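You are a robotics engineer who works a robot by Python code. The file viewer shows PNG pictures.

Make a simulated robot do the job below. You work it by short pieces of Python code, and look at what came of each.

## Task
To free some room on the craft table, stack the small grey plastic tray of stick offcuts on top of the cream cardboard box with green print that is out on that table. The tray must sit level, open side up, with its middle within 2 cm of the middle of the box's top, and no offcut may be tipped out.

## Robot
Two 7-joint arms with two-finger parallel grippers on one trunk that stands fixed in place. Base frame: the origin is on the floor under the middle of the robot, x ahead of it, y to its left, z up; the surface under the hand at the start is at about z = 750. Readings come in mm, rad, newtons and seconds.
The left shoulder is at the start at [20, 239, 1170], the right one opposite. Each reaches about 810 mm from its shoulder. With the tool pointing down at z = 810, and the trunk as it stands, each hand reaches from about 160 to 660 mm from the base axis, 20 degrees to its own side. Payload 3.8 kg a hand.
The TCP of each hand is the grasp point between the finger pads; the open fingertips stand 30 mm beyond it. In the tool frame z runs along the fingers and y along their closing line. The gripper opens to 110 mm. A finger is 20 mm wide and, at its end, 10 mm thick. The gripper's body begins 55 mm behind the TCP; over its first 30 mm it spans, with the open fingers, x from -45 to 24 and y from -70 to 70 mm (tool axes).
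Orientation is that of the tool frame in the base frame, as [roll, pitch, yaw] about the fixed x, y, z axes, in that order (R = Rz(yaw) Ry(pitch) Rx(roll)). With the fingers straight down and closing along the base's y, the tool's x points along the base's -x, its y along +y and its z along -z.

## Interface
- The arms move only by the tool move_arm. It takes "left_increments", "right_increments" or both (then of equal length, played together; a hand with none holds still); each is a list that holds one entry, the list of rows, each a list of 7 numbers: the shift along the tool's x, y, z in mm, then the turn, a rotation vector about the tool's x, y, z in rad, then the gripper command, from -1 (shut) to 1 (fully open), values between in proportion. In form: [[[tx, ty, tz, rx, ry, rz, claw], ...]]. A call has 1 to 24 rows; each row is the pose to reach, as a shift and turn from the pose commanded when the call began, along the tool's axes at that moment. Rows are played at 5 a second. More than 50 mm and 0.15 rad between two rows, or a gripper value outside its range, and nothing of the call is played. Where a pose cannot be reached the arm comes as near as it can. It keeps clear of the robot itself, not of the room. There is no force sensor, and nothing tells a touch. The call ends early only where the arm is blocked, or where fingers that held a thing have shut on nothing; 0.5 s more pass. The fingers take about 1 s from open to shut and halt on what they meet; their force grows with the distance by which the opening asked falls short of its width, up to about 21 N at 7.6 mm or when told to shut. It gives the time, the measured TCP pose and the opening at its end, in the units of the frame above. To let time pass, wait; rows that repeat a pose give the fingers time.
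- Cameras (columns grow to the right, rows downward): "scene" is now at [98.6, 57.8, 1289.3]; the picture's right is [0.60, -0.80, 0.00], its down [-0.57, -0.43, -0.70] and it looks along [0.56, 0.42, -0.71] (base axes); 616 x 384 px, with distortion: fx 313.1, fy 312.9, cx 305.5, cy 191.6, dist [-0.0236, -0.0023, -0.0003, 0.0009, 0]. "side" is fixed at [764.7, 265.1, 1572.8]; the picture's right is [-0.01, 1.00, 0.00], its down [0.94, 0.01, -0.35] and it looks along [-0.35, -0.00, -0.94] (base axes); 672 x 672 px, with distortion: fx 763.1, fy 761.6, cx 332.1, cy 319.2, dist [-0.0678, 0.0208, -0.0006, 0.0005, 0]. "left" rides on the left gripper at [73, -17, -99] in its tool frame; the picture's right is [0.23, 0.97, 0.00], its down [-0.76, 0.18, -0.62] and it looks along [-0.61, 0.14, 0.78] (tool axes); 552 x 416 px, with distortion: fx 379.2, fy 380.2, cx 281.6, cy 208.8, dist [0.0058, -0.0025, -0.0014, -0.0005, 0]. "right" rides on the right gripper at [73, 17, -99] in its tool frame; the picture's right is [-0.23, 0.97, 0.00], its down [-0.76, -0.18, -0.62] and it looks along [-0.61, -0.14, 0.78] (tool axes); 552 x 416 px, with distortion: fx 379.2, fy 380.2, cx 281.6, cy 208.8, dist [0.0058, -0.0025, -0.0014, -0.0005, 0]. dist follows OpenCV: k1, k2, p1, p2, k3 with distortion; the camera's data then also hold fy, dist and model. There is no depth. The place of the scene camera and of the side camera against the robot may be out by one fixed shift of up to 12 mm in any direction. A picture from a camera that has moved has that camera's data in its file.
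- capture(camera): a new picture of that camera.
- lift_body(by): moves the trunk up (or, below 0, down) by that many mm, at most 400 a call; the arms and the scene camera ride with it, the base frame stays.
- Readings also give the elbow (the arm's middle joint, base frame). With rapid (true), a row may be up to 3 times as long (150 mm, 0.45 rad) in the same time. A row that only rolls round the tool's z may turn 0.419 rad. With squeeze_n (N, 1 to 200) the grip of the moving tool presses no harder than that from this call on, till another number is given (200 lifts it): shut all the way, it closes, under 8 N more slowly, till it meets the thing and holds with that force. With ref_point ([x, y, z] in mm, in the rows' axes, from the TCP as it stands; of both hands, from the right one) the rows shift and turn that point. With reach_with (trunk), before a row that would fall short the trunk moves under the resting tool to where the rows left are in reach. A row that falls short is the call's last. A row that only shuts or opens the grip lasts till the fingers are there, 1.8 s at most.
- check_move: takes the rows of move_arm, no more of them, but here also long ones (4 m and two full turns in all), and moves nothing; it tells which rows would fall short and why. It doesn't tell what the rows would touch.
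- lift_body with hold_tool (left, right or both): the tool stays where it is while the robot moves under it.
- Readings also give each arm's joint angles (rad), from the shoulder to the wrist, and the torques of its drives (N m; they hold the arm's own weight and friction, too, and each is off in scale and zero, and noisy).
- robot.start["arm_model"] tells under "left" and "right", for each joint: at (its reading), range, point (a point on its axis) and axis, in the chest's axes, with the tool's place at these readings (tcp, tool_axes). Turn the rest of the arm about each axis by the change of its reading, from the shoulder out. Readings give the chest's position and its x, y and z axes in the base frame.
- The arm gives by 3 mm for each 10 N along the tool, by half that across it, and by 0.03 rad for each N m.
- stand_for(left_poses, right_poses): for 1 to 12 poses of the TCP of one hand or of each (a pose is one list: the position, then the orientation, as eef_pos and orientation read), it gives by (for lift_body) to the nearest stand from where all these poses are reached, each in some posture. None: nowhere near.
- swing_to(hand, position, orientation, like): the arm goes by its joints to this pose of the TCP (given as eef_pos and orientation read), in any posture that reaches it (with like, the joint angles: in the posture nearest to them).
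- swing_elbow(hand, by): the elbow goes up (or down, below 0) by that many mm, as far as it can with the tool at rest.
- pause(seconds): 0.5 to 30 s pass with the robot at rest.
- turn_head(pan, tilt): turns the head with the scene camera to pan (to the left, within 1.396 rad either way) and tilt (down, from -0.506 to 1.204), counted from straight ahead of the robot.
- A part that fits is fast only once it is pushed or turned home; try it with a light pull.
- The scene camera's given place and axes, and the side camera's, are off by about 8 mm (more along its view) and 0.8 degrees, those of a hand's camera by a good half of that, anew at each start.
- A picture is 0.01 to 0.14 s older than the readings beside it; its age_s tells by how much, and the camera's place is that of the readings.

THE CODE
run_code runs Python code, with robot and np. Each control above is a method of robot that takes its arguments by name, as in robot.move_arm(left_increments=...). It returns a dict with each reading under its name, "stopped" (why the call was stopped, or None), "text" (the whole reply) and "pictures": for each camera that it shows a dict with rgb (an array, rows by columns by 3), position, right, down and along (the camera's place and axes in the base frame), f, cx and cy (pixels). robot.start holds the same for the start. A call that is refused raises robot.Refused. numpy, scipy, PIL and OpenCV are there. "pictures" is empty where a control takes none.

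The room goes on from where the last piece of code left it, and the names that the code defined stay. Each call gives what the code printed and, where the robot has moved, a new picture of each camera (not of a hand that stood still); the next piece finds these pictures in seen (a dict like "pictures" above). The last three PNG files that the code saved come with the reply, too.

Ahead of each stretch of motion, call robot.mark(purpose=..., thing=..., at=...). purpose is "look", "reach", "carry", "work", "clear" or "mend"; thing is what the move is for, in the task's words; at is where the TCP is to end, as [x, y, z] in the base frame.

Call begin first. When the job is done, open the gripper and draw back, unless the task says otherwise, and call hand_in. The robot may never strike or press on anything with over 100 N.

Request:
begin()

```text
The code runs in /workdir/runs/start0.
time: 0.0
left_eef_pos: [281.7, 409.1, 983.6]
left_orientation: [3.14, 0.001, -3.141]
left_gripper_width: 110.0
left_joint angles: [0.41, 1.754, -0.492, 2.288, 1.649, -1.403, 0.63]
left_joint torques: [5.01, 9.91, 6.28, -1.27, -0.08, 0.1, 0.0]
left_elbow: [22.7, 558.4, 1221.6]
right_eef_pos: [419.6, 42.3, 950.3]
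right_orientation: [-3.142, 0.0, 3.141]
right_gripper_width: 110.0
right_joint angles: [1.395, 0.11, -1.445, 1.525, -1.751, 1.667, -1.745]
right_joint torques: [15.21, -1.08, 5.67, 2.43, 0.0, -0.14, 0.02]
right_elbow: [343.1, -244.8, 1118.4]
trunk travel left (down, up): [-266.0, 304.0]
chest position: [0.3, 0.8, 1171.2]
chest axes: [[1.0, 0.0, 0.0], [0.0, 1.0, 0.0], [0.0, 0.0, 1.0]]
head pan, tilt: [0.641, 0.792]
at 0 s; pictures: scene, right, left, side
```

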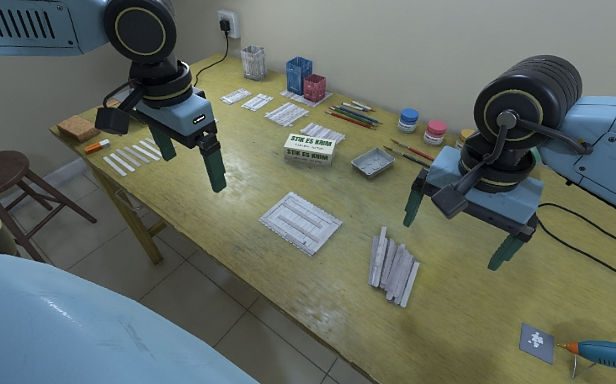

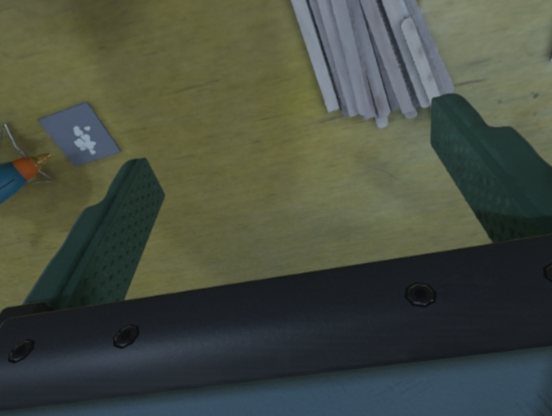

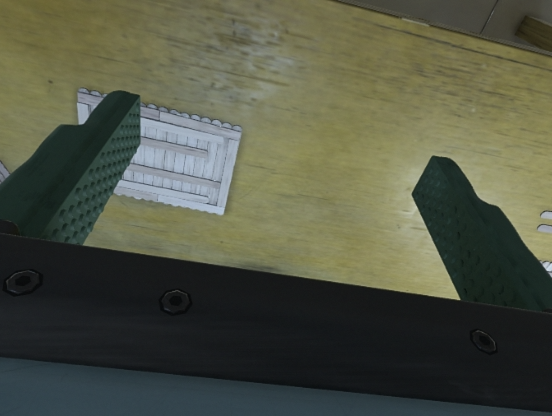

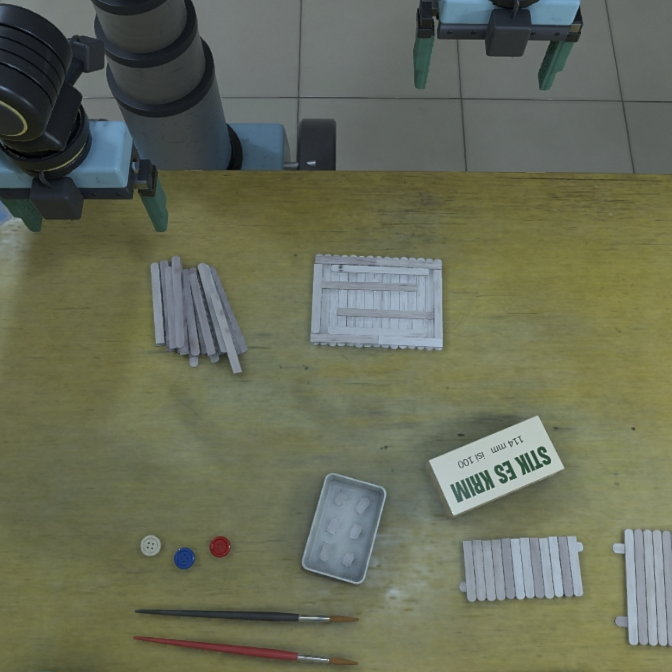

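```python
from PIL import Image
import cv2
S=robot.start
print(S.keys())
P=S['pictures']
for k,v in P.items():
    print(k,{a:(b if a!='rgb' else b.shape) for a,b in v.items()})
def crop(pic,box,sc,name):
    im=Image.fromarray(pic['rgb']).crop(box)
    im=im.resize((im.width*sc,im.height*sc),Image.BICUBIC); im.save(name)
crop(P['side'],(280,400,580,610),4,'a.png')
crop(P['scene'],(270,115,410,195),8,'b.png')
crop(P['scene'],(0,0,616,384),2,'c.png')
print(S['arm_model'])
```

```text
dict_keys(['stopped', 'text', 'time', 'left_eef_pos', 'left_orientation', 'left_gripper_width', 'left_joint angles', 'left_joint torques', 'left_elbow', 'right_eef_pos', 'right_orientation', 'right_gripper_width', 'right_joint angles', 'right_joint torques', 'right_elbow', 'trunk travel left (down, up)', 'chest position', 'chest axes', 'head pan, tilt', 'pictures', 'arm_model'])
scene {'position': array([  98.6,   57.8, 1289.3]), 'right': array([ 0.5973, -0.802 ,  0.    ]), 'down': array([-0.5711, -0.4254, -0.7021]), 'along': array([ 0.563 ,  0.4194, -0.7121]), 'f': 313.1, 'cx': 305.5, 'cy': 191.6, 'fy': 312.9, 'dist': array([-0.0236, -0.0023, -0.0003,  0.0009,  0.    ]), 'model': 'radial', 'age_s': 0.092, 'rgb': (384, 616, 3)}
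right {'position': array([ 345.8,   58.7, 1049.4]), 'right': array([ 2.271e-01,  9.739e-01, -1.000e-04]), 'down': array([ 0.761 , -0.1774,  0.624 ]), 'along': array([ 0.6077, -0.1417, -0.7814]), 'f': 379.2, 'cx': 281.6, 'cy': 208.8, 'fy': 380.2, 'dist': array([ 0.0058, -0.0025, -0.0014, -0.0005,  0.    ]), 'model': 'radial', 'age_s': 0.081, 'rgb': (416, 552, 3)}
left {'position': array([ 207.7,  391. , 1083.4]), 'right': array([-2.272e-01,  9.738e-01,  1.000e-04]), 'down': array([0.7606, 0.1773, 0.6245]), 'along': array([ 0.6082,  0.142 , -0.781 ]), 'f': 379.2, 'cx': 281.6, 'cy': 208.8, 'fy': 380.2, 'dist': array([ 0.0058, -0.0025, -0.0014, -0.0005,  0.    ]), 'model': 'radial', 'age_s': 0.081, 'rgb': (416, 552, 3)}
side {'position': array([ 764.7,  265.1, 1572.8]), 'right': array([-0.0097,  1.    ,  0.    ]), 'down': array([ 0.9368,  0.0091, -0.3497]), 'along': array([-0.3497, -0.0034, -0.9369]), 'f': 763.1, 'cx': 332.1, 'cy': 319.2, 'fy': 761.6, 'dist': array([-0.0678,  0.0208, -0.0006,  0.0005,  0.    ]), 'model': 'radial', 'age_s': 0.099, 'rgb': (672, 672, 3)}
{'left': {'at': [0.40945, 1.75475, -0.49131, 2.28848, 1.64951, -1.40359, 0.63076], 'range': [[-1.15192, 2.96706], [-0.40143, 2.56563], [-2.56563, 2.56563], [0.03491, 2.51327], [-2.86234, 2.86234], [-2.00713, 2.00713], [-3.00197, 3.00197]], 'point': [[20.0, 169.8, 0.0], [20.0, 238.8, 0.0], [13.0, 333.9, 16.2], [25.9, 558.3, 51.9], [119.4, 526.5, 38.3], [280.6, 408.8, 4.7], [280.6, 408.8, -50.3]], 'axis': [[0.0, -1.0, 0.0], [0.9173, 0.0, 0.3982], [0.0728, -0.9831, -0.1678], [-0.0876, 0.1612, -0.983], [-0.7963, 0.5815, 0.1664], [-0.5897, -0.8076, 0.0001], [0.0, 0.0001, 1.0]], 'slides': [False, False, False, False, False, False, False], 'tcp': [280.6, 408.8, -185.3], 'tool_axes': [[-1.0, -0.0001, 0.0], [-0.0001, 1.0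, -0.0001], [0.0, -0.0001, -1.0]]}, 'right': {'at': [1.39487, 0.11013, -1.44548, 1.52594, -1.75091, 1.66696, -1.74568], 'range': [[-1.15192, 2.96706], [-0.40143, 2.56563], [-2.56563, 2.56563], [0.03491, 2.51327], [-2.86234, 2.86234], [-2.00713, 2.00713], [-3.00197, 3.00197]], 'point': [[20.0, -169.8, 0.0], [20.0, -238.8, 0.0], [114.7, -249.4, -16.8], [339.3, -245.1, -53.0], [384.6, -156.3, -49.1], [419.6, 42.1, -29.7], [419.6, 42.1, -84.7]], 'axis': [[0.0, -1.0, 0.0], [-0.175, 0.0, -0.9846], [0.9786, -0.1099, -0.1739], [0.1601, -0.1242, 0.9793], [0.1731, 0.9802, 0.0961], [-0.9848, 0.1739, 0.0], [0.0, 0.0, -1.0]], 'slides': [False, False, False, False, False, False, False], 'tcp': [419.6, 42.1, -219.7], 'tool_axes': [[-1.0, -0.0001, 0.0], [-0.0001, 1.0, 0.0], [0.0, 0.0, -1.0]]}}
at 0 s; pictures: a.png, b.png, c.png
```

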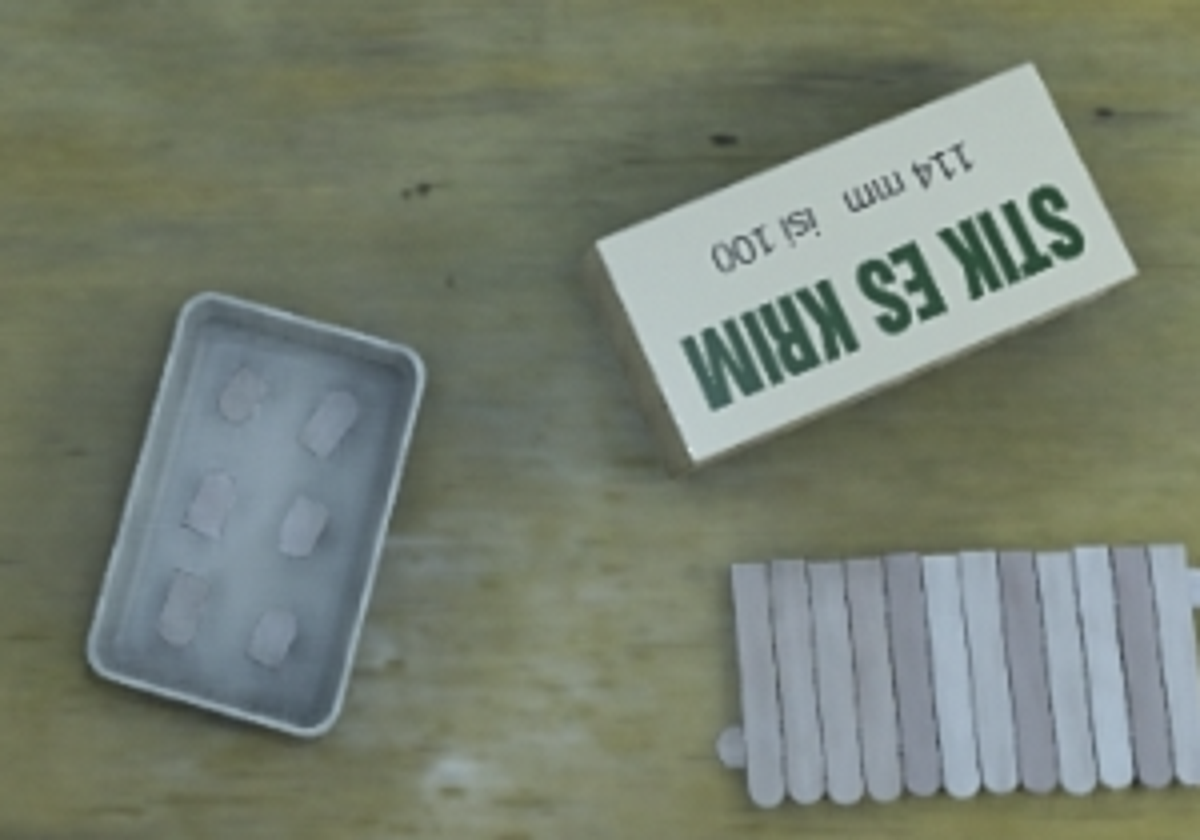

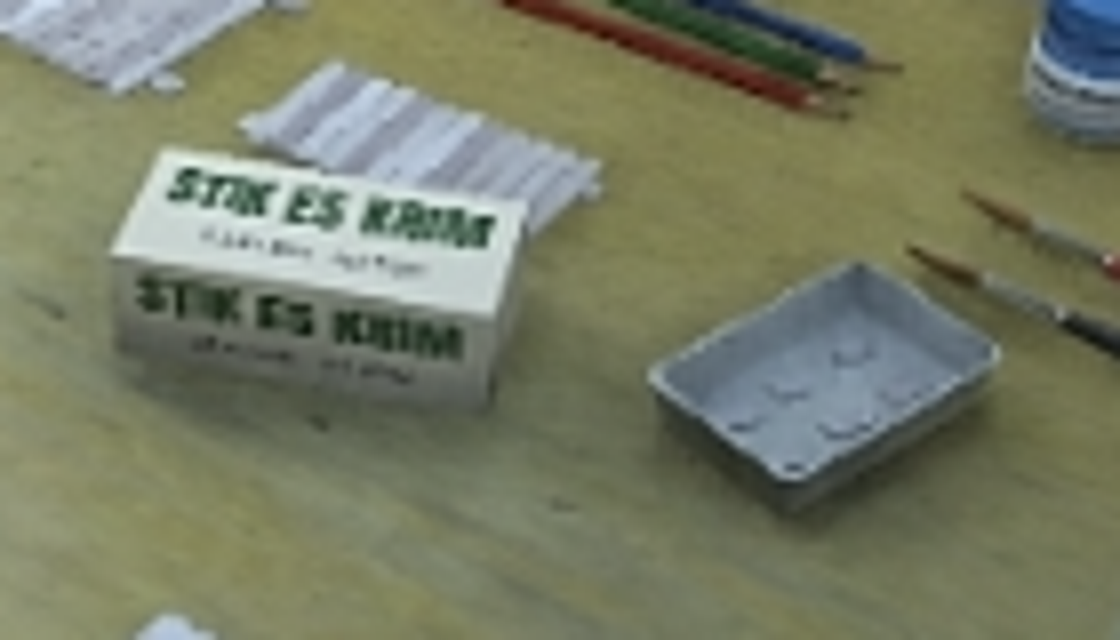

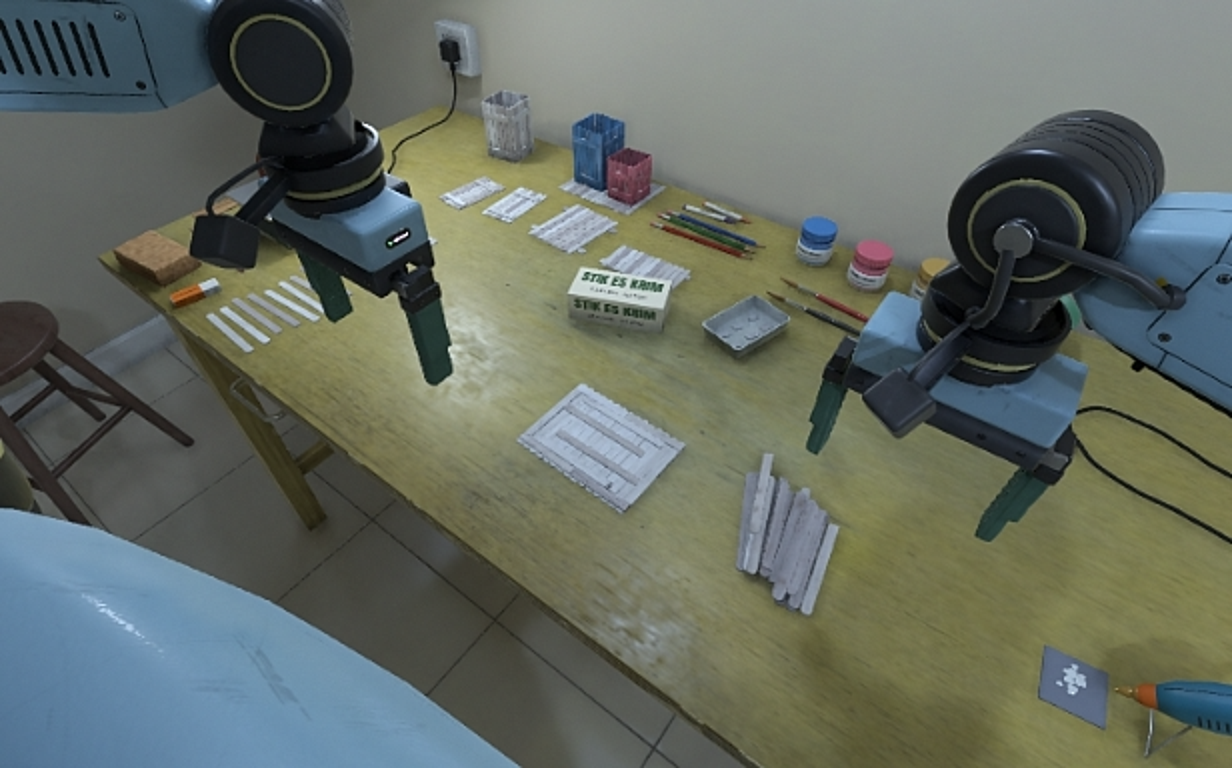

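```python
def K(p): return np.array([[p['f'],0,p['cx']],[0,p.get('fy',p['f']),p['cy']],[0,0,1]])
def ray(p,uv):
    x,y=cv2.undistortPoints(np.array([[uv]],float),K(p),np.array(p['dist'],float))[0,0]
    d=x*np.array(p['right'])+y*np.array(p['down'])+np.array(p['along'])
    return np.array(p['position'],float),d/np.linalg.norm(d)
def onz(p,uv,z):
    o,d=ray(p,uv); return o+d*(z-o[2])/d[2]
def tri(*obs):
    A=np.zeros((3,3));b=np.zeros(3);rs=[]
    for p,uv in obs:
        o,d=ray(p,uv);M=np.eye(3)-np.outer(d,d);A+=M;b+=M@o;rs.append((o,M))
    X=np.linalg.solve(A,b);return X,[round(float(np.linalg.norm(M@(X-o))),1) for o,M in rs]
def proj(p,X):
    R=np.array([p['right'],p['down'],p['along']]);Xc=(np.atleast_2d(X)-p['position'])@R.T
    return cv2.projectPoints(Xc.astype(float),np.zeros(3),np.zeros(3),K(p),np.array(p['dist'],float))[0][:,0]
np.set_printoptions(precision=1,suppress=True)
sd=lambda u,v:(u/4+280-.5,v/4+400-.5)
sc=lambda u,v:(u/8+270-.5,v/8+115-.5)
pts={'A':(sd(596,243),sc(498,315)),'B':(sd(1031,62),sc(110,252)),'C':(sd(1138,272),sc(165,150)),'D':(sd(696,465),sc(527,203)),
't1':(sd(196,298),sc(795,480)),'t2':(sd(419,355),sc(651,377)),'t3':(sd(325,733),sc(860,261)),'t4':(sd(92,667),sc(1000,355)),
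'p1':((314,254),(311,256)),'p2':((443,259),(258.5,220)),'p3':((443,350),(290.5,191)),'p4':((310,345),(342.5,222)),
'brush':((358,619),sc(908,250)),'brush2':((357,663),sc(963,194))}
for k,(a,b) in pts.items():
    print(k,*tri((P['side'],a),(P['scene'],b)), onz(P['side'],a,750),onz(P['scene'],b,750))
print('left cam', [tri((P['side'],pts[k][0]),(P['scene'],pts[k][1]),(P['left'],uv)) for k,uv in [('p1',(78,89)),('p2',(242,126)),('p3',(223,215))]])
print([onz(P['left'],uv,755) for uv in [(78,89),(242,126),(223,215)]])
print('box bottom',onz(P['scene'],sc(490,408),750),onz(P['scene'],sc(118,352),750),'tray bot',onz(P['scene'],sc(790,515),750))
```

```text
A [627.1 365.3 803.8] [4.6, 4.6] [619.5 367.8 750. ] [684.8 404.6 750. ]
B [579.1 479.9 804.6] [5.2, 5.2] [568.7 489.9 750. ] [632.7 534.1 750. ]
C [633.7 502.4 803.9] [4.4, 4.4] [626.7 514.5 750. ] [692.8 557.3 750. ]
D [681.8 389.1 803.5] [5.3, 5.3] [678.3 392.4 750. ] [745.1 431.7 750. ]
t1 [638.7 264.5 781.7] [4.6, 4.6] [635.2 260.  750. ] [671.1 282.1 750. ]
t2 [652.6 322.4 783.3] [5.4, 5.4] [649.9 319.6 750. ] [687.7 345.4 750. ]
t3 [745.8 298.1 783. ] [5.2, 5.2] [746.8 294.3 750. ] [786.4 319.1 750. ]
t4 [730.7 240.3 781.6] [5.2, 5.2] [731.  234.1 750. ] [768.2 256.8 750. ]
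p1 [379.3 246.  765.1] [6.3, 6.3] [374.9 239.8 750. ] [385.5 257.8 750. ]
p2 [384.6 393.8 764. ] [3.2, 3.2] [379.9 393.1 750. ] [391.5 406.2 750. ]
p3 [495.7 391.3 763.7] [5.4, 5.4] [493.8 388.4 750. ] [504.9 405.8 750. ]
p4 [491.  243.4 762. ] [6.1, 6.1] [489.2 237.3 750. ] [498.1 253.6 750. ]
brush [780.2 295.4 768. ] [4.8, 4.8] [782.2 291.4 750. ] [802.3 308.4 750. ]
brush2 [821.1 294.6 768.2] [4.9, 4.9] [823.9 290.4 750. ] [844.7 307.7 750. ]
left cam [(array([376.3, 246.3, 760. ]), [6.9, 7.6, 5.3]), (array([380.7, 393.8, 758.5]), [3.4, 7.1, 7.2]), (array([493. , 391.1, 757.6]), [4.8, 8.5, 6.7])]
[array([372.9, 244.9, 755. ]), array([374.8, 391.7, 755. ]), array([487.1, 388.6, 755. ])]
box bottom [642.3 379.8 750. ] [591.5 496.5 750. ] tray bot [655.6 275.5 750. ]
at 0 s; pictures: none, as the robot has not moved
```

```python
from scipy.spatial.transform import Rotation as Ro, Slerp
np.set_printoptions(precision=3,suppress=True)
def Rtool(head,tilt):
    h,t=np.radians(head),np.radians(tilt)
    z=np.array([np.sin(t)*np.cos(h),np.sin(t)*np.sin(h),-np.cos(t)]);y=np.array([-np.sin(h),np.cos(h),0]);x=np.cross(y,z)
    return Ro.from_matrix(np.array([x,y,z]).T)
def rows_from(p0,R0,poses):
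    return [[*map(float,R0.inv().apply(p-p0)),*map(float,(R0.inv()*R).as_rotvec()),float(g)] for p,R,g in poses]
p0=np.array(S['left_eef_pos']);R0=Ro.from_euler('xyz',S['left_orientation'])
for tilt in (25,30,35,40):
    R=Rtool(-14.7,tilt);g=np.array([684,282,784.])
    ps=[(g-R.apply([0,0,60])+[0,0,20],R,1),(g,R,1),(g+[-10,0,70],R,1),(np.array([620,438,850.]),R,1),(np.array([620,438,826.]),R,1)]
    print(tilt,robot.check_move(left_increments=[rows_from(p0,R0,ps)])['text'])
    print(robot.stand_for(left_poses=[[*map(float,p),*map(float,R.as_euler('xyz'))] for p,R,_ in ps])['text'])
from PIL import ImageDraw
def finger_pts(p,R,w):
    return np.array([p+R.apply([x,s*(w/2+t),30]) for s in(-1,1) for x,t in((-10,0),(10,0),(10,10),(-10,10))])
pr=np.array(S['right_eef_pos']);Rr=Ro.from_euler('xyz',S['right_orientation'])
F=np.vstack([finger_pts(p0,R0,110),finger_pts(pr,Rr,110)])
W=Image.new('RGB',(1600,800))
for j,c in enumerate(['side','scene']):
    uv=proj(P[c],F)
    for i in range(4):
        q=uv[4*i:4*i+4];m=np.round(q.mean(0)).astype(int)-20
        im=Image.fromarray(P[c]['rgb']).crop((m[0],m[1],m[0]+40,m[1]+40)).resize((400,400),Image.BICUBIC)
        d=ImageDraw.Draw(im);d.polygon([tuple((a-m+.5)*10) for a in q],outline='red');W.paste(im,(400*i,400*j));print(c,i,m)
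W.save('a.png')
```

```text
25 left hand would fall short: row 2 (row 2: the arm is stretched; short by 3.0 mm and 0.0 rad; another posture of the arm reaches the last pose; with reach_with the robot looks for a place from which the rows are in reach)
by: -200.0
30 every row is in reach
by: -200.0
35 every row is in reach
by: -200.0
40 every row is in reach
by: -200.0
side 0 [402  62]
side 1 [523  63]
side 2 [ 24 199]
side 3 [147 199]
scene 0 [202 176]
scene 1 [152 145]
scene 2 [475 253]
scene 3 [391 210]
at 0 s; pictures: scene, side, a.png
```

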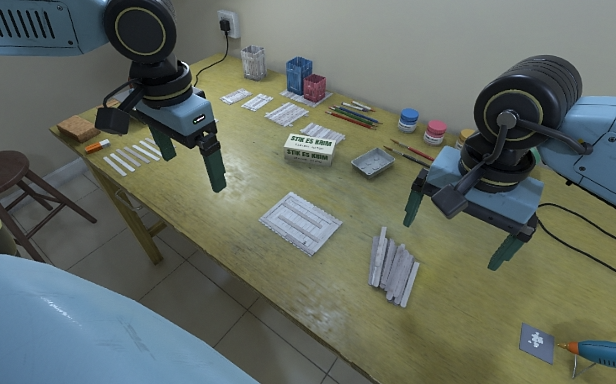

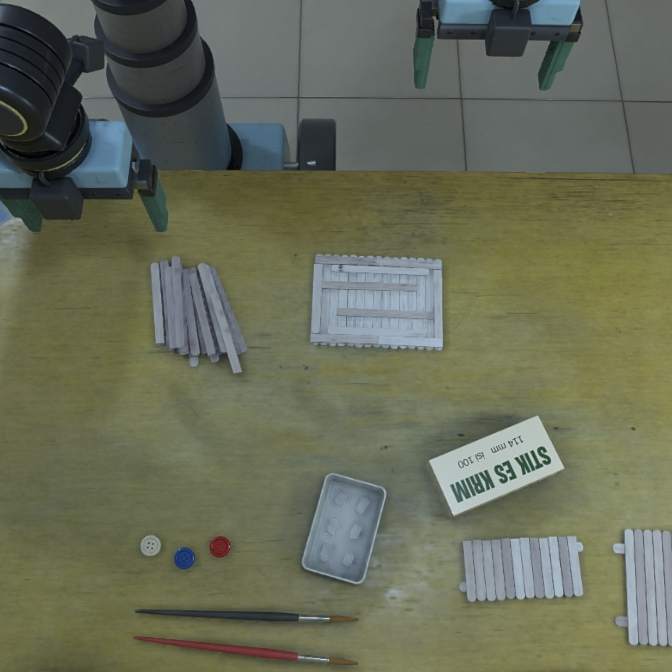

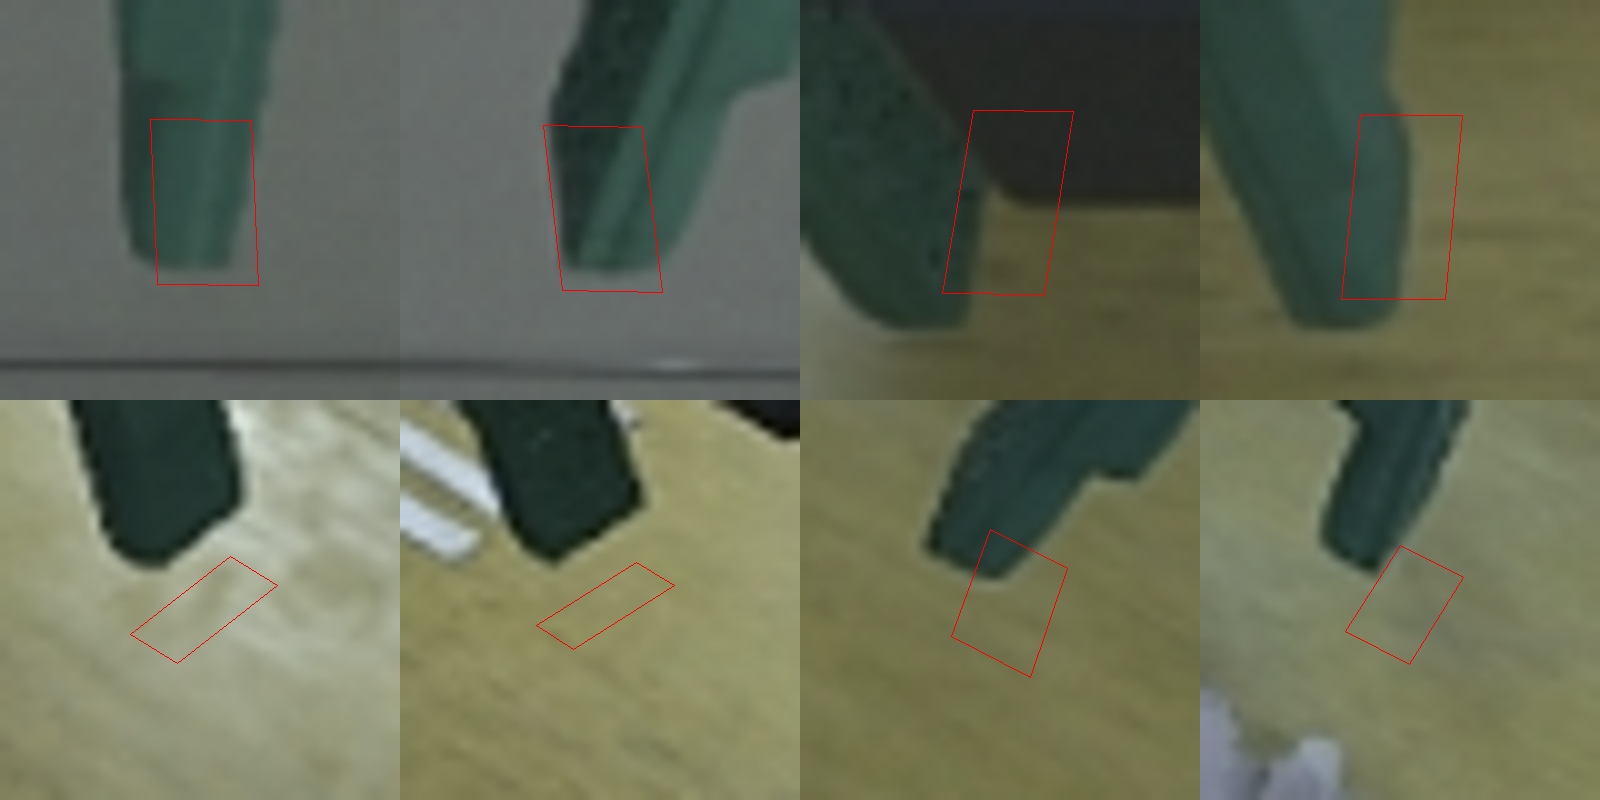

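```python
from scipy.optimize import least_squares
def corr(p,e):
    R=np.array([p['right'],p['down'],p['along']]).T
    R2=R@Ro.from_rotvec(e[3:]).as_matrix()
    q=dict(p);q['position']=p['position']+R@e[:3];q['right'],q['down'],q['along']=R2.T;return q
cams=['side','scene','left','right']
known=[]
Fc=F.reshape(4,4,3).mean(1)
for c,offs in (('side',[(-2.5,-1.3),(0,-1.8),(-7.7,3.5),(-5,3.2)]),('scene',[(-3,-8.5),(-2.5,-8.3),(-3,-9),(-2.6,-8.8)])):
    for X,uv,o in zip(Fc,proj(P[c],Fc),offs): known.append((c,P[c],X,uv+o,0.7))
obs=[]
for k,(a,b) in pts.items():
    s=0.5 if k in 'ABCD' else 1.0
    obs+= [(k,'side',P['side'],a,s),(k,'scene',P['scene'],b,s)]
for k,uv in [('p1',(78,89)),('p2',(242,126)),('p3',(223,215))]: obs.append((k,'left',P['left'],uv,1.5))
obs+=[('st','side',P['side'],(159.5,344),1.5),('st','right',P['right'],(333,111),1.5),('st','scene',P['scene'],(417,263),1.5)]
def BA(obs,known,extra=None,verbose=False):
    names=sorted({o[0] for o in obs})
    X0=[tri(*[(o[2],o[3]) for o in obs if o[0]==n])[0] for n in names]
    def un(v): return dict(zip(cams,v[:24].reshape(4,6))),dict(zip(names,v[24:].reshape(-1,3)))
    def f(v):
        E,X=un(v);r=[]
        for c in cams:
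            s=[8,8,10,.01,.01,.01] if c in('side','scene') else [2.5,2.5,3.5,.005,.005,.005]
            r+=list(E[c]/s)
        for n,c,p,uv,s in obs: r+=list((proj(corr(p,E[c]),X[n])[0]-uv)/s)
        for c,p,Xk,uv,s in known: r+=list((proj(corr(p,E[c]),Xk)[0]-uv)/s)
        if extra: r+=list(extra(E,X))
        return np.array(r)
    so=least_squares(f,np.r_[np.zeros(24),np.ravel(X0)],x_scale='jac')
    sg=np.sqrt(np.diag(np.linalg.inv(so.jac.T@so.jac)))
    E,X=un(so.x);_,SX=un(sg)
    print('cost',so.cost,len(so.fun)-len(so.x))
    for c in cams: print(c,E[c])
    for n in names: print(n,X[n].round(1),SX[n].round(1))
    if verbose:
        for n,c,p,uv,s in obs: print(n,c,(proj(corr(p,E[c]),X[n])[0]-uv).round(1),end='; ')
        for c,p,Xk,uv,s in known: print('known',c,(proj(corr(p,E[c]),Xk)[0]-uv).round(1),end='; ')
    return E,X
E,X=BA(obs,known)
W=Image.new('RGB',(1600,800))
uv=proj(P['left'],F[:8])
for i in range(2):
    q=uv[4*i:4*i+4];m=np.round(q.mean(0)).astype(int)-50
    im=Image.fromarray(P['left']['rgb']).crop((m[0],m[1],m[0]+100,m[1]+100)).resize((800,800),Image.BICUBIC)
    d=ImageDraw.Draw(im);d.polygon([tuple((a-m+.5)*8) for a in q],outline='red');W.paste(im,(800*i,0));print(i,m,q)
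W.save('a.png')
```

```text
cost 6.355744533067787 39
side [ 2.187 -3.965 11.946 -0.001 -0.     0.006]
scene [ 3.401  9.159  0.52  -0.008  0.001 -0.001]
left [ 0.296  0.499 -1.065 -0.    -0.     0.001]
right [-0.227 -0.498 -0.192  0.001 -0.    -0.   ]
A [622.  362.3 791.2] [1.1 1.  3. ]
B [575.  477.3 791. ] [1.1 1.3 3. ]
C [629.5 500.1 790.2] [1.2 1.6 3.4]
D [677.1 385.4 790.4] [1.1 1.2 3.4]
brush [774.9 291.1 754.9] [1.7 1.4 5.1]
brush2 [815.9 289.9 754.8] [1.9 1.5 5.5]
p1 [373.9 243.2 752.9] [1.4 1.1 2.5]
p2 [378.5 392.7 749.7] [1.4 1.3 2.7]
p3 [491.  388.6 750.9] [1.4 1.3 2.8]
p4 [485.2 239.6 750.1] [1.5 1.1 3.3]
st [485.1  69.8 751. ] [1.7 1.4 3.4]
t1 [632.8 260.9 769.7] [1.4 1.2 3.9]
t2 [647.3 318.5 770.6] [1.4 1.3 4.1]
t3 [740.5 293.7 770.1] [1.5 1.4 4.7]
t4 [724.9 235.7 769.2] [1.5 1.3 4.4]
0 [76 70] [[139.784 147.438]
 [139.676  98.932]
 [110.424  92.623]
 [112.987 142.147]]
1 [375 132] [[403.086 199.07 ]
 [424.365 159.788]
 [447.372 164.661]
 [424.559 203.251]]
at 0 s; pictures: a.png
```

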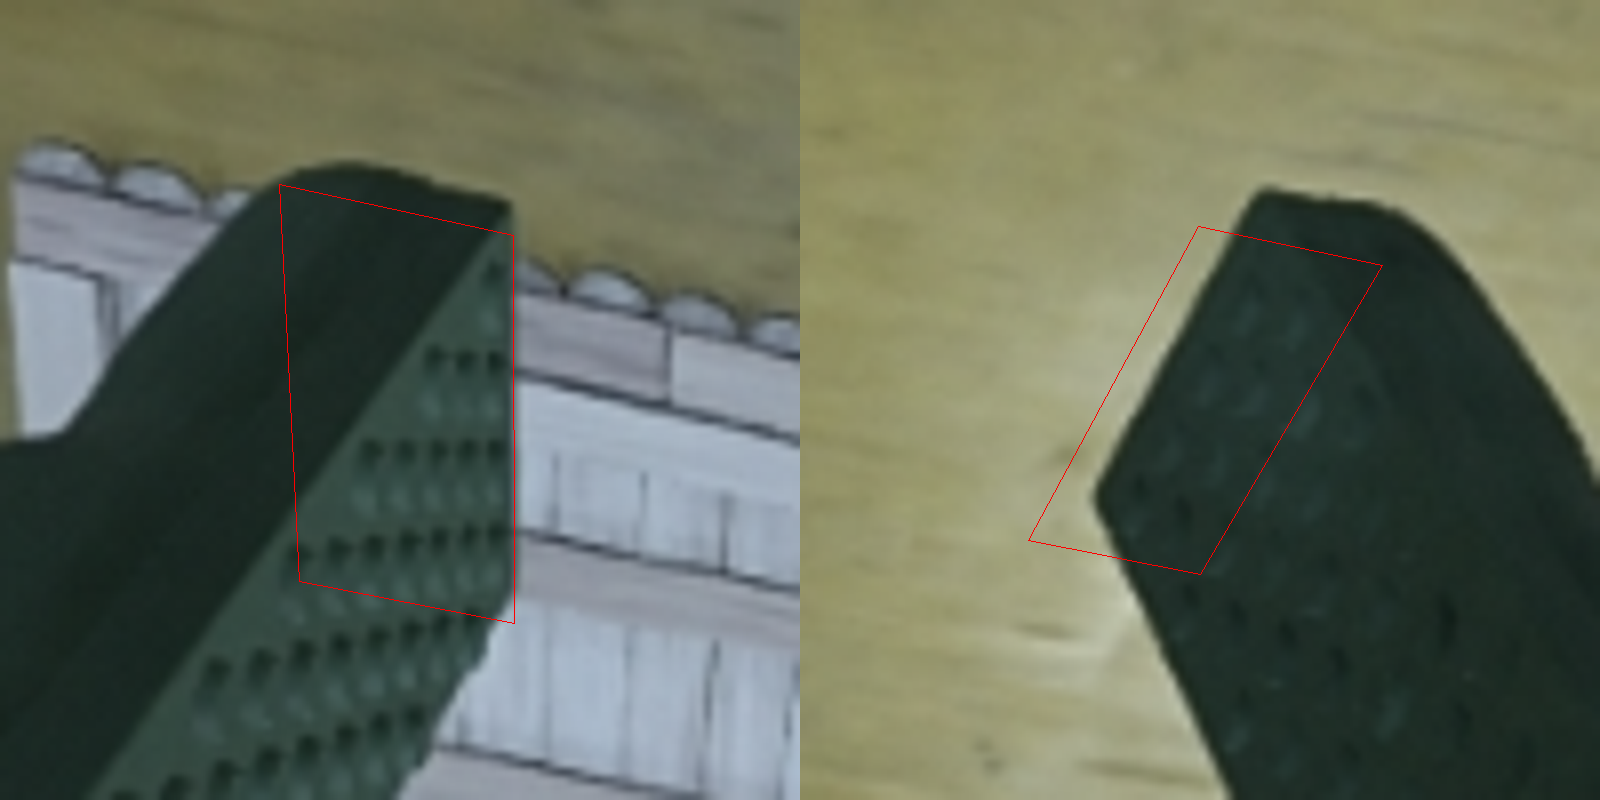

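```python
for i,uv in ((0,(139.75,143.25)),(1,(139.6,94.9)),(4,(411.1,193.4)),(5,(432.4,154.75))): known.append(('left',P['left'],F[i],np.array(uv),1.5))
E,X=BA(obs,known)
tc=np.mean([X[k] for k in('t1','t2','t3','t4')],0);bc=np.mean([X[k] for k in 'ABCD'],0)
ax=X['t3']+X['t4']-X['t1']-X['t2'];hd=np.degrees(np.arctan2(ax[1],ax[0]));print(tc,bc,hd)
Rg=Rtool(hd,30)
u=np.array([np.cos(np.radians(hd)),np.sin(np.radians(hd)),0])
g=tc-u*8;g[2]=784
pre=g-u*25+[0,0,65]
def gw(w): return w/55-1
def bez(a,b,c,d,t): return (1-t)**3*a+3*(1-t)**2*t*b+3*(1-t)*t*t*c+t**3*d
N=16
ts=[(1-np.cos(np.pi*i/N))/2*0.7+0.3*i/N for i in range(1,N+1)]
sl=Slerp([0,1],Ro.concatenate([R0,Rg]))
path=[(bez(p0,p0+(pre-p0)*[.4,.4,.15],pre-u*45+[0,0,70],pre,t),sl(min(t,1)),gw(110-18*t)) for t in ts]
rows=rows_from(p0,R0,path)
print(np.array([p for p,_,_ in path]).round(0), np.linalg.norm(np.diff(np.array(rows)[:,:3],axis=0),axis=1).max())
print(robot.check_move(left_increments=[rows+rows_from(p0,R0,[(g,Rg,gw(92))])])['text'])
```

```text
cost 10.5530376109271 47
side [ 2.237 -4.069 12.019 -0.001 -0.     0.006]
scene [ 2.89  10.154  0.58  -0.005  0.002 -0.001]
left [-1.446  1.074  3.604 -0.001 -0.002  0.006]
right [-0.164 -0.36  -0.139  0.    -0.    -0.   ]
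A [622.2 362.1 792.2] [1.  1.  2.7]
B [575.2 477.  792.1] [1.1 1.2 2.7]
C [629.7 499.7 791.4] [1.1 1.5 3. ]
D [677.3 385.2 791.6] [1.1 1.2 3. ]
brush [774.9 290.9 756.4] [1.7 1.4 4.8]
brush2 [815.8 289.7 756.4] [1.9 1.5 5.1]
p1 [374.5 243.6 753.3] [1.2 1.  2.1]
p2 [379.3 392.1 751.3] [1.2 1.1 2.3]
p3 [491.3 388.  751.8] [1.3 1.1 2.3]
p4 [485.5 239.6 750.8] [1.5 1.1 3.1]
st [485.2  69.8 751.4] [1.7 1.4 3.4]
t1 [633.  260.9 770.7] [1.4 1.2 3.7]
t2 [647.5 318.4 771.7] [1.4 1.3 3.9]
t3 [740.5 293.5 771.5] [1.5 1.4 4.4]
t4 [724.9 235.7 770.5] [1.5 1.3 4.2]
[686.457 277.107 771.08 ] [626.098 430.978 791.82 ] -15.137222837824117
[[293. 405. 982.]
 [311. 399. 979.]
 [334. 392. 976.]
 [363. 382. 971.]
 [396. 371. 964.]
 [433. 359. 956.]
 [471. 346. 946.]
 [508. 333. 935.]
 [543. 322. 923.]
 [573. 311. 910.]
 [599. 303. 897.]
 [619. 296. 884.]
 [634. 292. 872.]
 [645. 289. 862.]
 [651. 287. 854.]
 [655. 286. 849.]] 40.99222576146384
every row is in reach
at 0 s; pictures: scene, side
```

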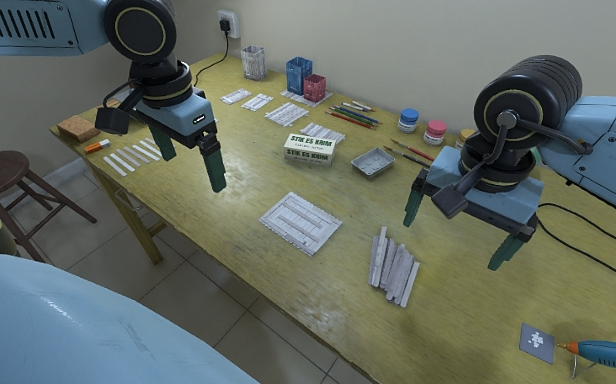

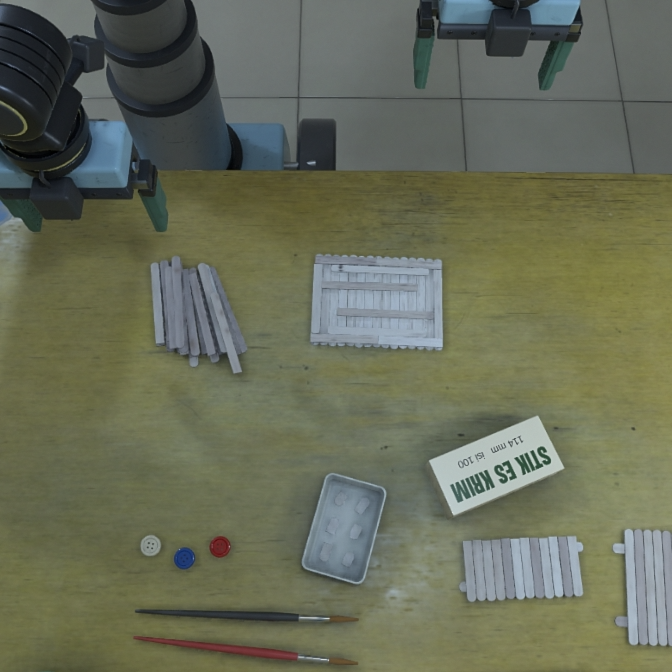

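```python
robot.mark(purpose="reach",thing="small grey plastic tray of stick offcuts",at=[float(v) for v in g.round(0)])
r=robot.move_arm(left_increments=[rows]);print(r['text']);print(pre,Rg.as_euler('xyz'))
r1=r
```

```text
time: 3.6
left_eef_pos: [652.8, 286.9, 850.8]
left_orientation: [-3.137, 0.52, 2.883]
left_gripper_width: 93.2
left_joint angles: [0.923, 0.478, -0.716, 1.033, 0.827, -1.136, 0.007]
left_joint torques: [16.33, 1.8, 4.87, 4.0, -0.15, 0.62, 0.04]
left_elbow: [268.2, 369.9, 1008.6]
right_eef_pos: [419.6, 42.3, 950.3]
right_orientation: [-3.142, 0.0, 3.141]
right_gripper_width: 110.0
right_joint angles: [1.395, 0.11, -1.445, 1.525, -1.751, 1.667, -1.745]
right_joint torques: [15.25, -1.24, 5.94, 2.49, -0.03, -0.12, 0.03]
right_elbow: [343.1, -244.8, 1118.4]
left joints allow a turn about the tool's z of: [3.142, -4.014]
trunk travel left (down, up): [-266.0, 304.0]
chest position: [0.3, 0.7, 1171.2]
chest axes: [[1.0, 0.0, 0.0], [0.0, 1.0, 0.0001], [0.0, -0.0001, 1.0]]
head pan, tilt: [0.641, 0.792]
[654.602 285.724 849.   ] [-3.142  0.524  2.877]
at 4 s; pictures: scene, left, side
```

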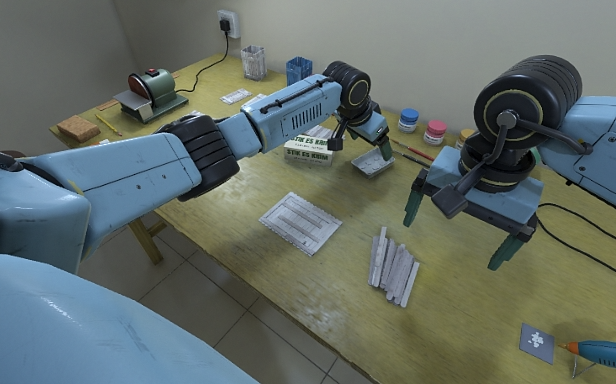

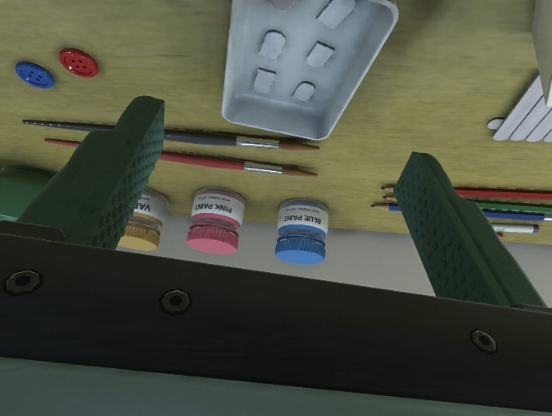

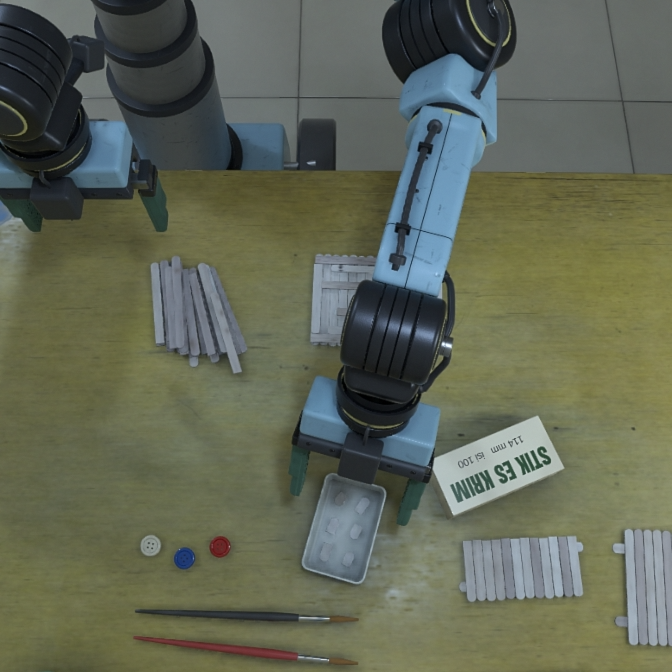

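```python
P1=dict(seen)
def overlay(p,c,box,s,Xs,name):
    im=Image.fromarray(p['rgb']).crop(box);im=im.resize((im.width*s,im.height*s),Image.BICUBIC);d=ImageDraw.Draw(im)
    for q in proj(corr(p,E[c]),np.array(Xs)):
        a=(q-box[:2]+.5)*s
        if np.abs(a).max()<5000: d.ellipse([a[0]-2,a[1]-2,a[0]+2,a[1]+2],fill='red')
    im.save(name)
p1=np.array(r['left_eef_pos']);R1=Ro.from_euler('xyz',r['left_orientation'])
F1=finger_pts(p1,R1,93.2)
overlay(P1['left'],'left',(0,0,552,240),3,[X[k] for k in('t1','t2','t3','t4','brush','brush2','D')]+list(F1),'a.png')
overlay(P1['side'],'side',(120,450,520,672),4,list(X.values())+list(F1),'b.png')
overlay(P1['scene'],'scene',(270,105,430,195),8,list(X.values())+list(F1),'c.png')
```

```text
at 4 s; pictures: a.png, b.png, c.png
```

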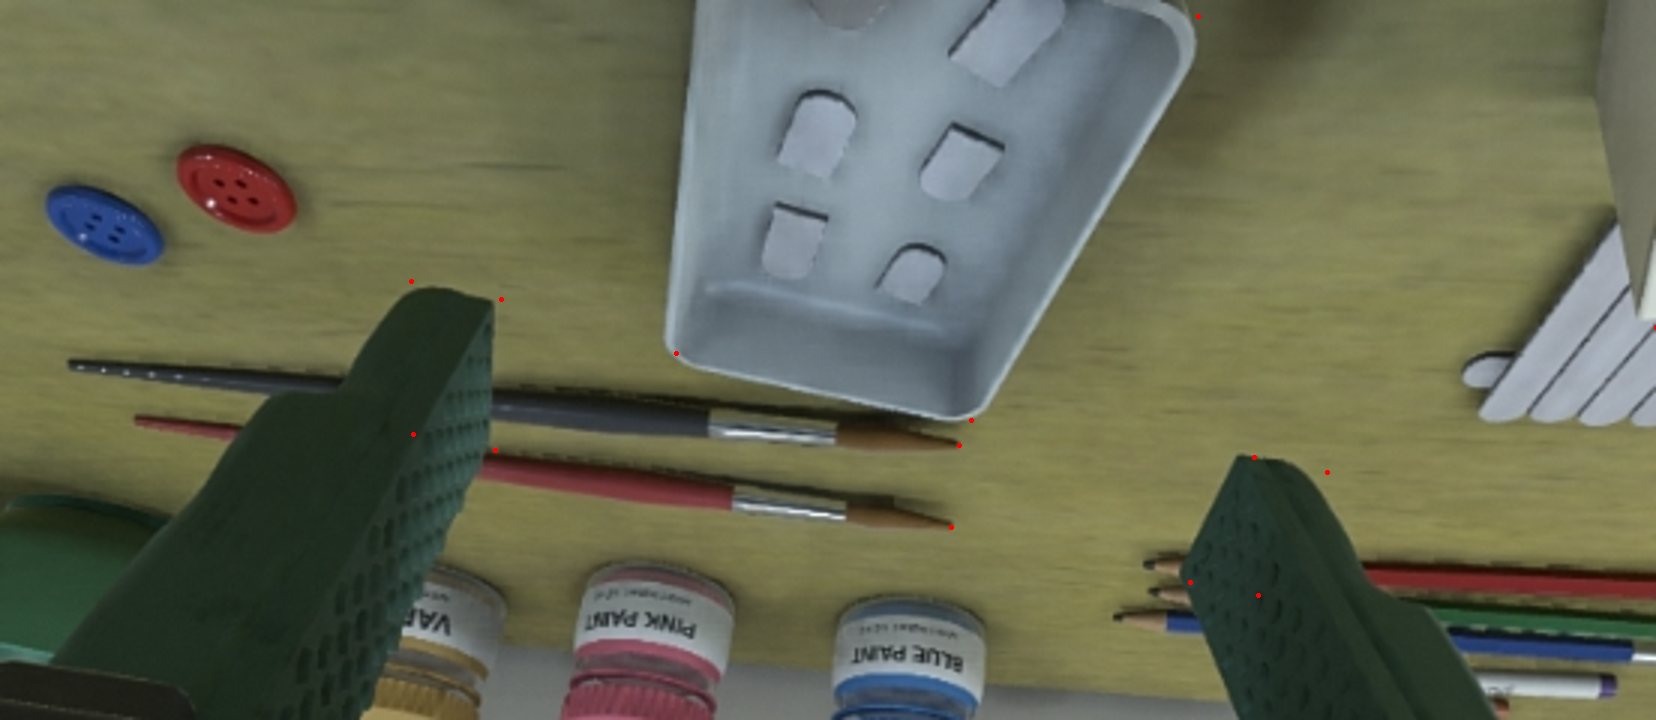

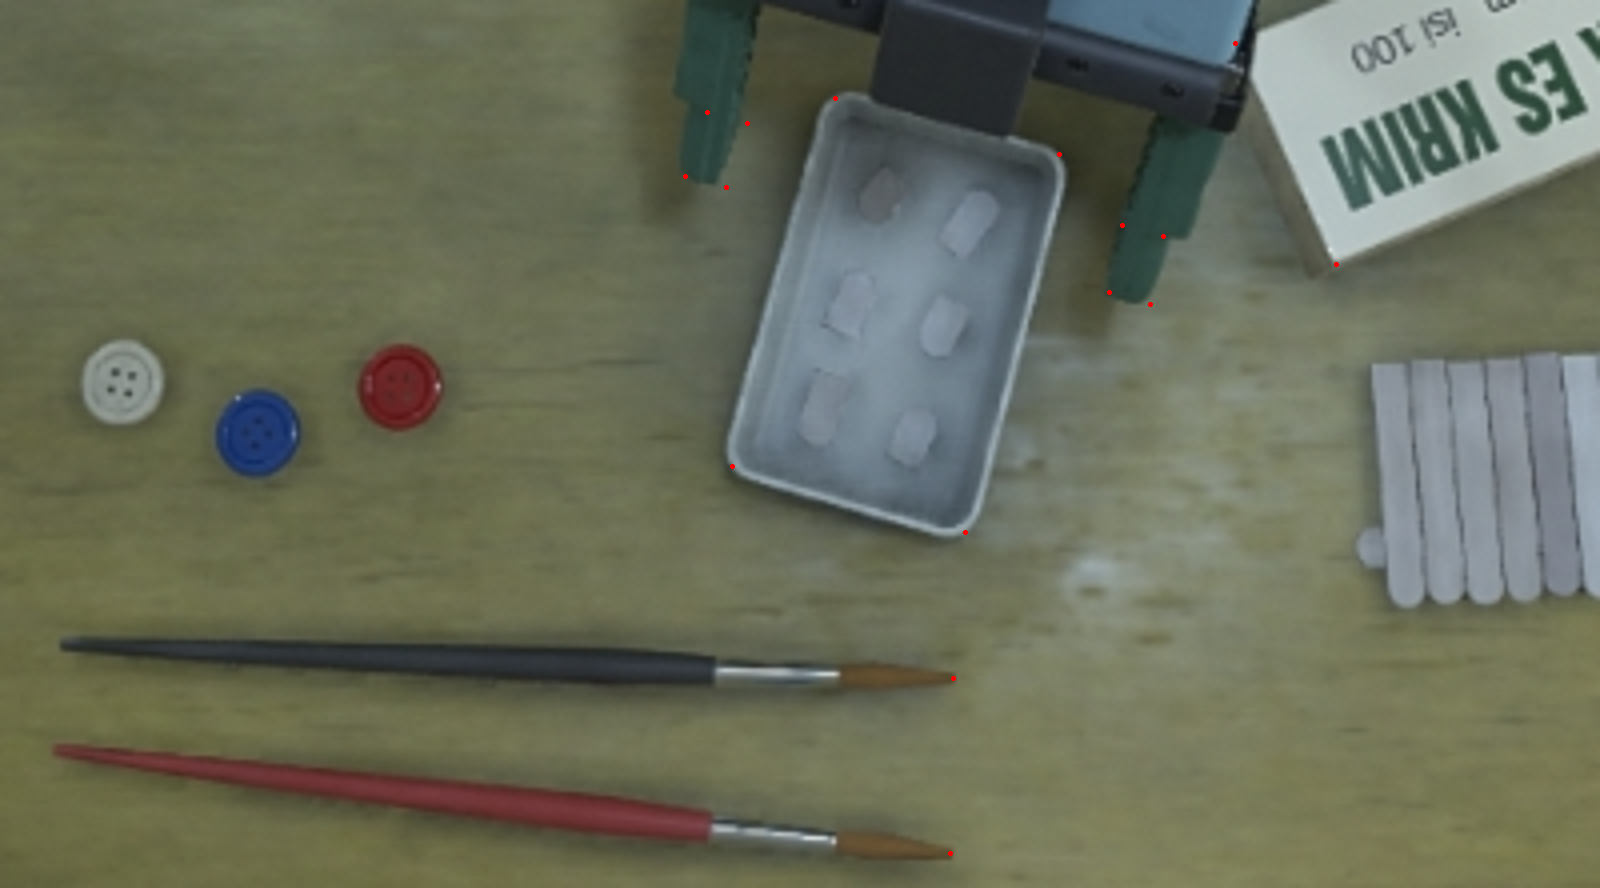

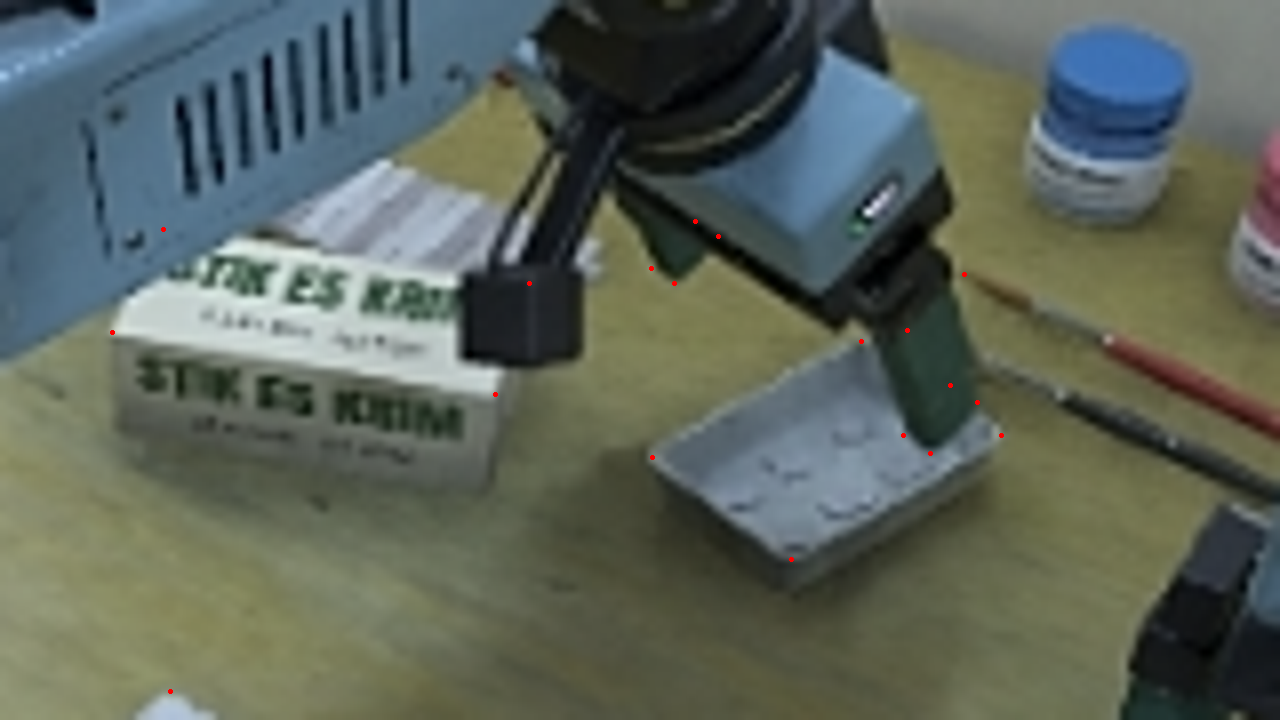

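```python
l1=lambda u,v:(u/3-.5,v/3-.5)
s1=lambda u,v:(u/4+120-.5,v/4+450-.5)
for n,a in (('brush',(959,444)),('brush2',(950,525)),('t2',(1187,20)),('t3',(972,416)),('t4',(674,356)),('D',(1641,318))):
    obs.append((n,'left',P1['left'],l1(*a),2 if n[0]=='t' else 1))
for n,a,b in (('red',(236,191),(400,386)),('blue',(105,227),(258,433)),('e1',(68,365),(60,644)),('e2',(135,420),(53,750)),('f1',(710,426),(716,673)),('f2',(734,499),(712,827)),
   ('Dbot',(1595,97),(1316,277)),('stick',(1492,421),(1408,606)),('o1',(962,166),(943,326)),('o2',(794,243),(825,408)),('o3',(914,276),(912,437))):
    obs+=[(n,'left',P1['left'],l1(*a),1),(n,'side',P1['side'],s1(*b),.7)]
for Xk,a in (((F1[0]+F1[3])/2,(705,183)),((F1[4]+F1[7])/2,(1128,301))): known.append(('side',P1['side'],Xk,np.array(s1(*a)),.8))
E,X=BA(obs,known,extra=lambda E,X:[(X[k][2]-X['A'][2])/.3 for k in 'BCD']+[(X[k][2]-X['t1'][2])/.3 for k in('t2','t3','t4')]+list((X['D']-X['Dbot'])[:2]/.3))
tc=np.mean([X[k] for k in('t1','t2','t3','t4')],0);bc=np.mean([X[k] for k in 'ABCD'],0)
ax=X['t3']+X['t4']-X['t1']-X['t2'];print(tc,bc,np.degrees(np.arctan2(ax[1],ax[0])))
for h in (-15,-30,-45,-55,-67.7):
    R=Rtool(h,30);uu=np.array([np.cos(np.radians(h)),np.sin(np.radians(h)),0]);q=bc-uu*8;q[2]=825
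    print(h,robot.check_move(left_increments=[rows_from(pre,Rg,[(g,Rg,0),(g+[0,0,65],Rg,0),(q+[0,0,25],R,0),(q,R,0)])])['text'])
```

```text
cost 21.822685465141568 82
side [ 3.167 -4.862 11.965 -0.002 -0.002  0.007]
scene [ 2.866  8.924  0.578 -0.008  0.002 -0.001]
left [-1.704  1.944  1.876  0.003  0.001  0.008]
right [-0.341 -0.428 -0.126  0.001 -0.    -0.   ]
A [622.1 362.3 790.1] [0.7 0.6 0.8]
B [575.1 477.4 790.2] [0.7 0.8 0.9]
C [629.7 499.9 790.1] [0.7 0.9 0.9]
D [677.2 385.  790.1] [0.6 0.6 0.8]
Dbot [677.2 384.9 749.2] [0.7 0.6 1.1]
blue [717.3 113.3 752. ] [0.9 0.8 1.2]
brush [775.2 291.2 755.1] [1.3 0.7 1.3]
brush2 [816.2 289.9 755. ] [1.4 0.7 1.4]
e1 [769.3  66.  751.8] [1.  1.  1.4]
e2 [794.6  66.4 751.5] [1.1 1.  1.5]
f1 [774.2 231.5 755. ] [1.1 0.6 1.2]
f2 [810.3 231.3 754.7] [1.1 0.7 1.4]
o1 [689.3 289.3 754.8] [0.9 0.5 1.1]
o2 [709.9 258.6 754.6] [0.9 0.5 1.1]
o3 [717. 281. 755.] [0.9 0.5 1.1]
p1 [374.  243.2 752.2] [1.  0.9 1.9]
p2 [379.  392.3 749.8] [1.1 1.  2.1]
p3 [491.2 388.1 750.5] [1.1 1.  2.1]
p4 [485.4 239.4 749.8] [1.3 1.1 2.8]
red [705.2 149.3 752.1] [0.9 0.7 1.2]
st [485.3  69.6 750.9] [1.5 1.4 3.2]
stick [758.3 404.8 752.3] [1.1 0.8 1.3]
t1 [633.  260.8 770.3] [1.1 1.  1. ]
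t2 [648.  318.1 770.4] [0.9 0.7 1. ]
t3 [740.6 293.8 770.3] [1.1 0.8 1. ]
t4 [725.1 235.5 770.3] [1.1 0.8 1. ]
[686.668 277.029 770.326] [626.024 431.156 790.136] -15.056614317063122
-15 every row is in reach
-30 every row is in reach
-45 every row is in reach
-55 left hand would fall short: row 3, 4 (row 3: the arm is stretched; short by 14.0 mm and 0.052 rad; the last pose is in reach with the trunk moved by -100.0 mm; with reach_with the robot looks for a place from which the rows are in reach)
-67.7 left hand would fall short: row 3, 4 (row 3: the arm is stretched; short by 51.0 mm and 0.279 rad; no clear posture reaches the last pose from here; it does with the tool turned by [0.175, -0.419, 0.262] rad about the base axes; with reach_with the robot looks for a place from which the rows are in reach)
at 4 s; pictures: scene, side
```

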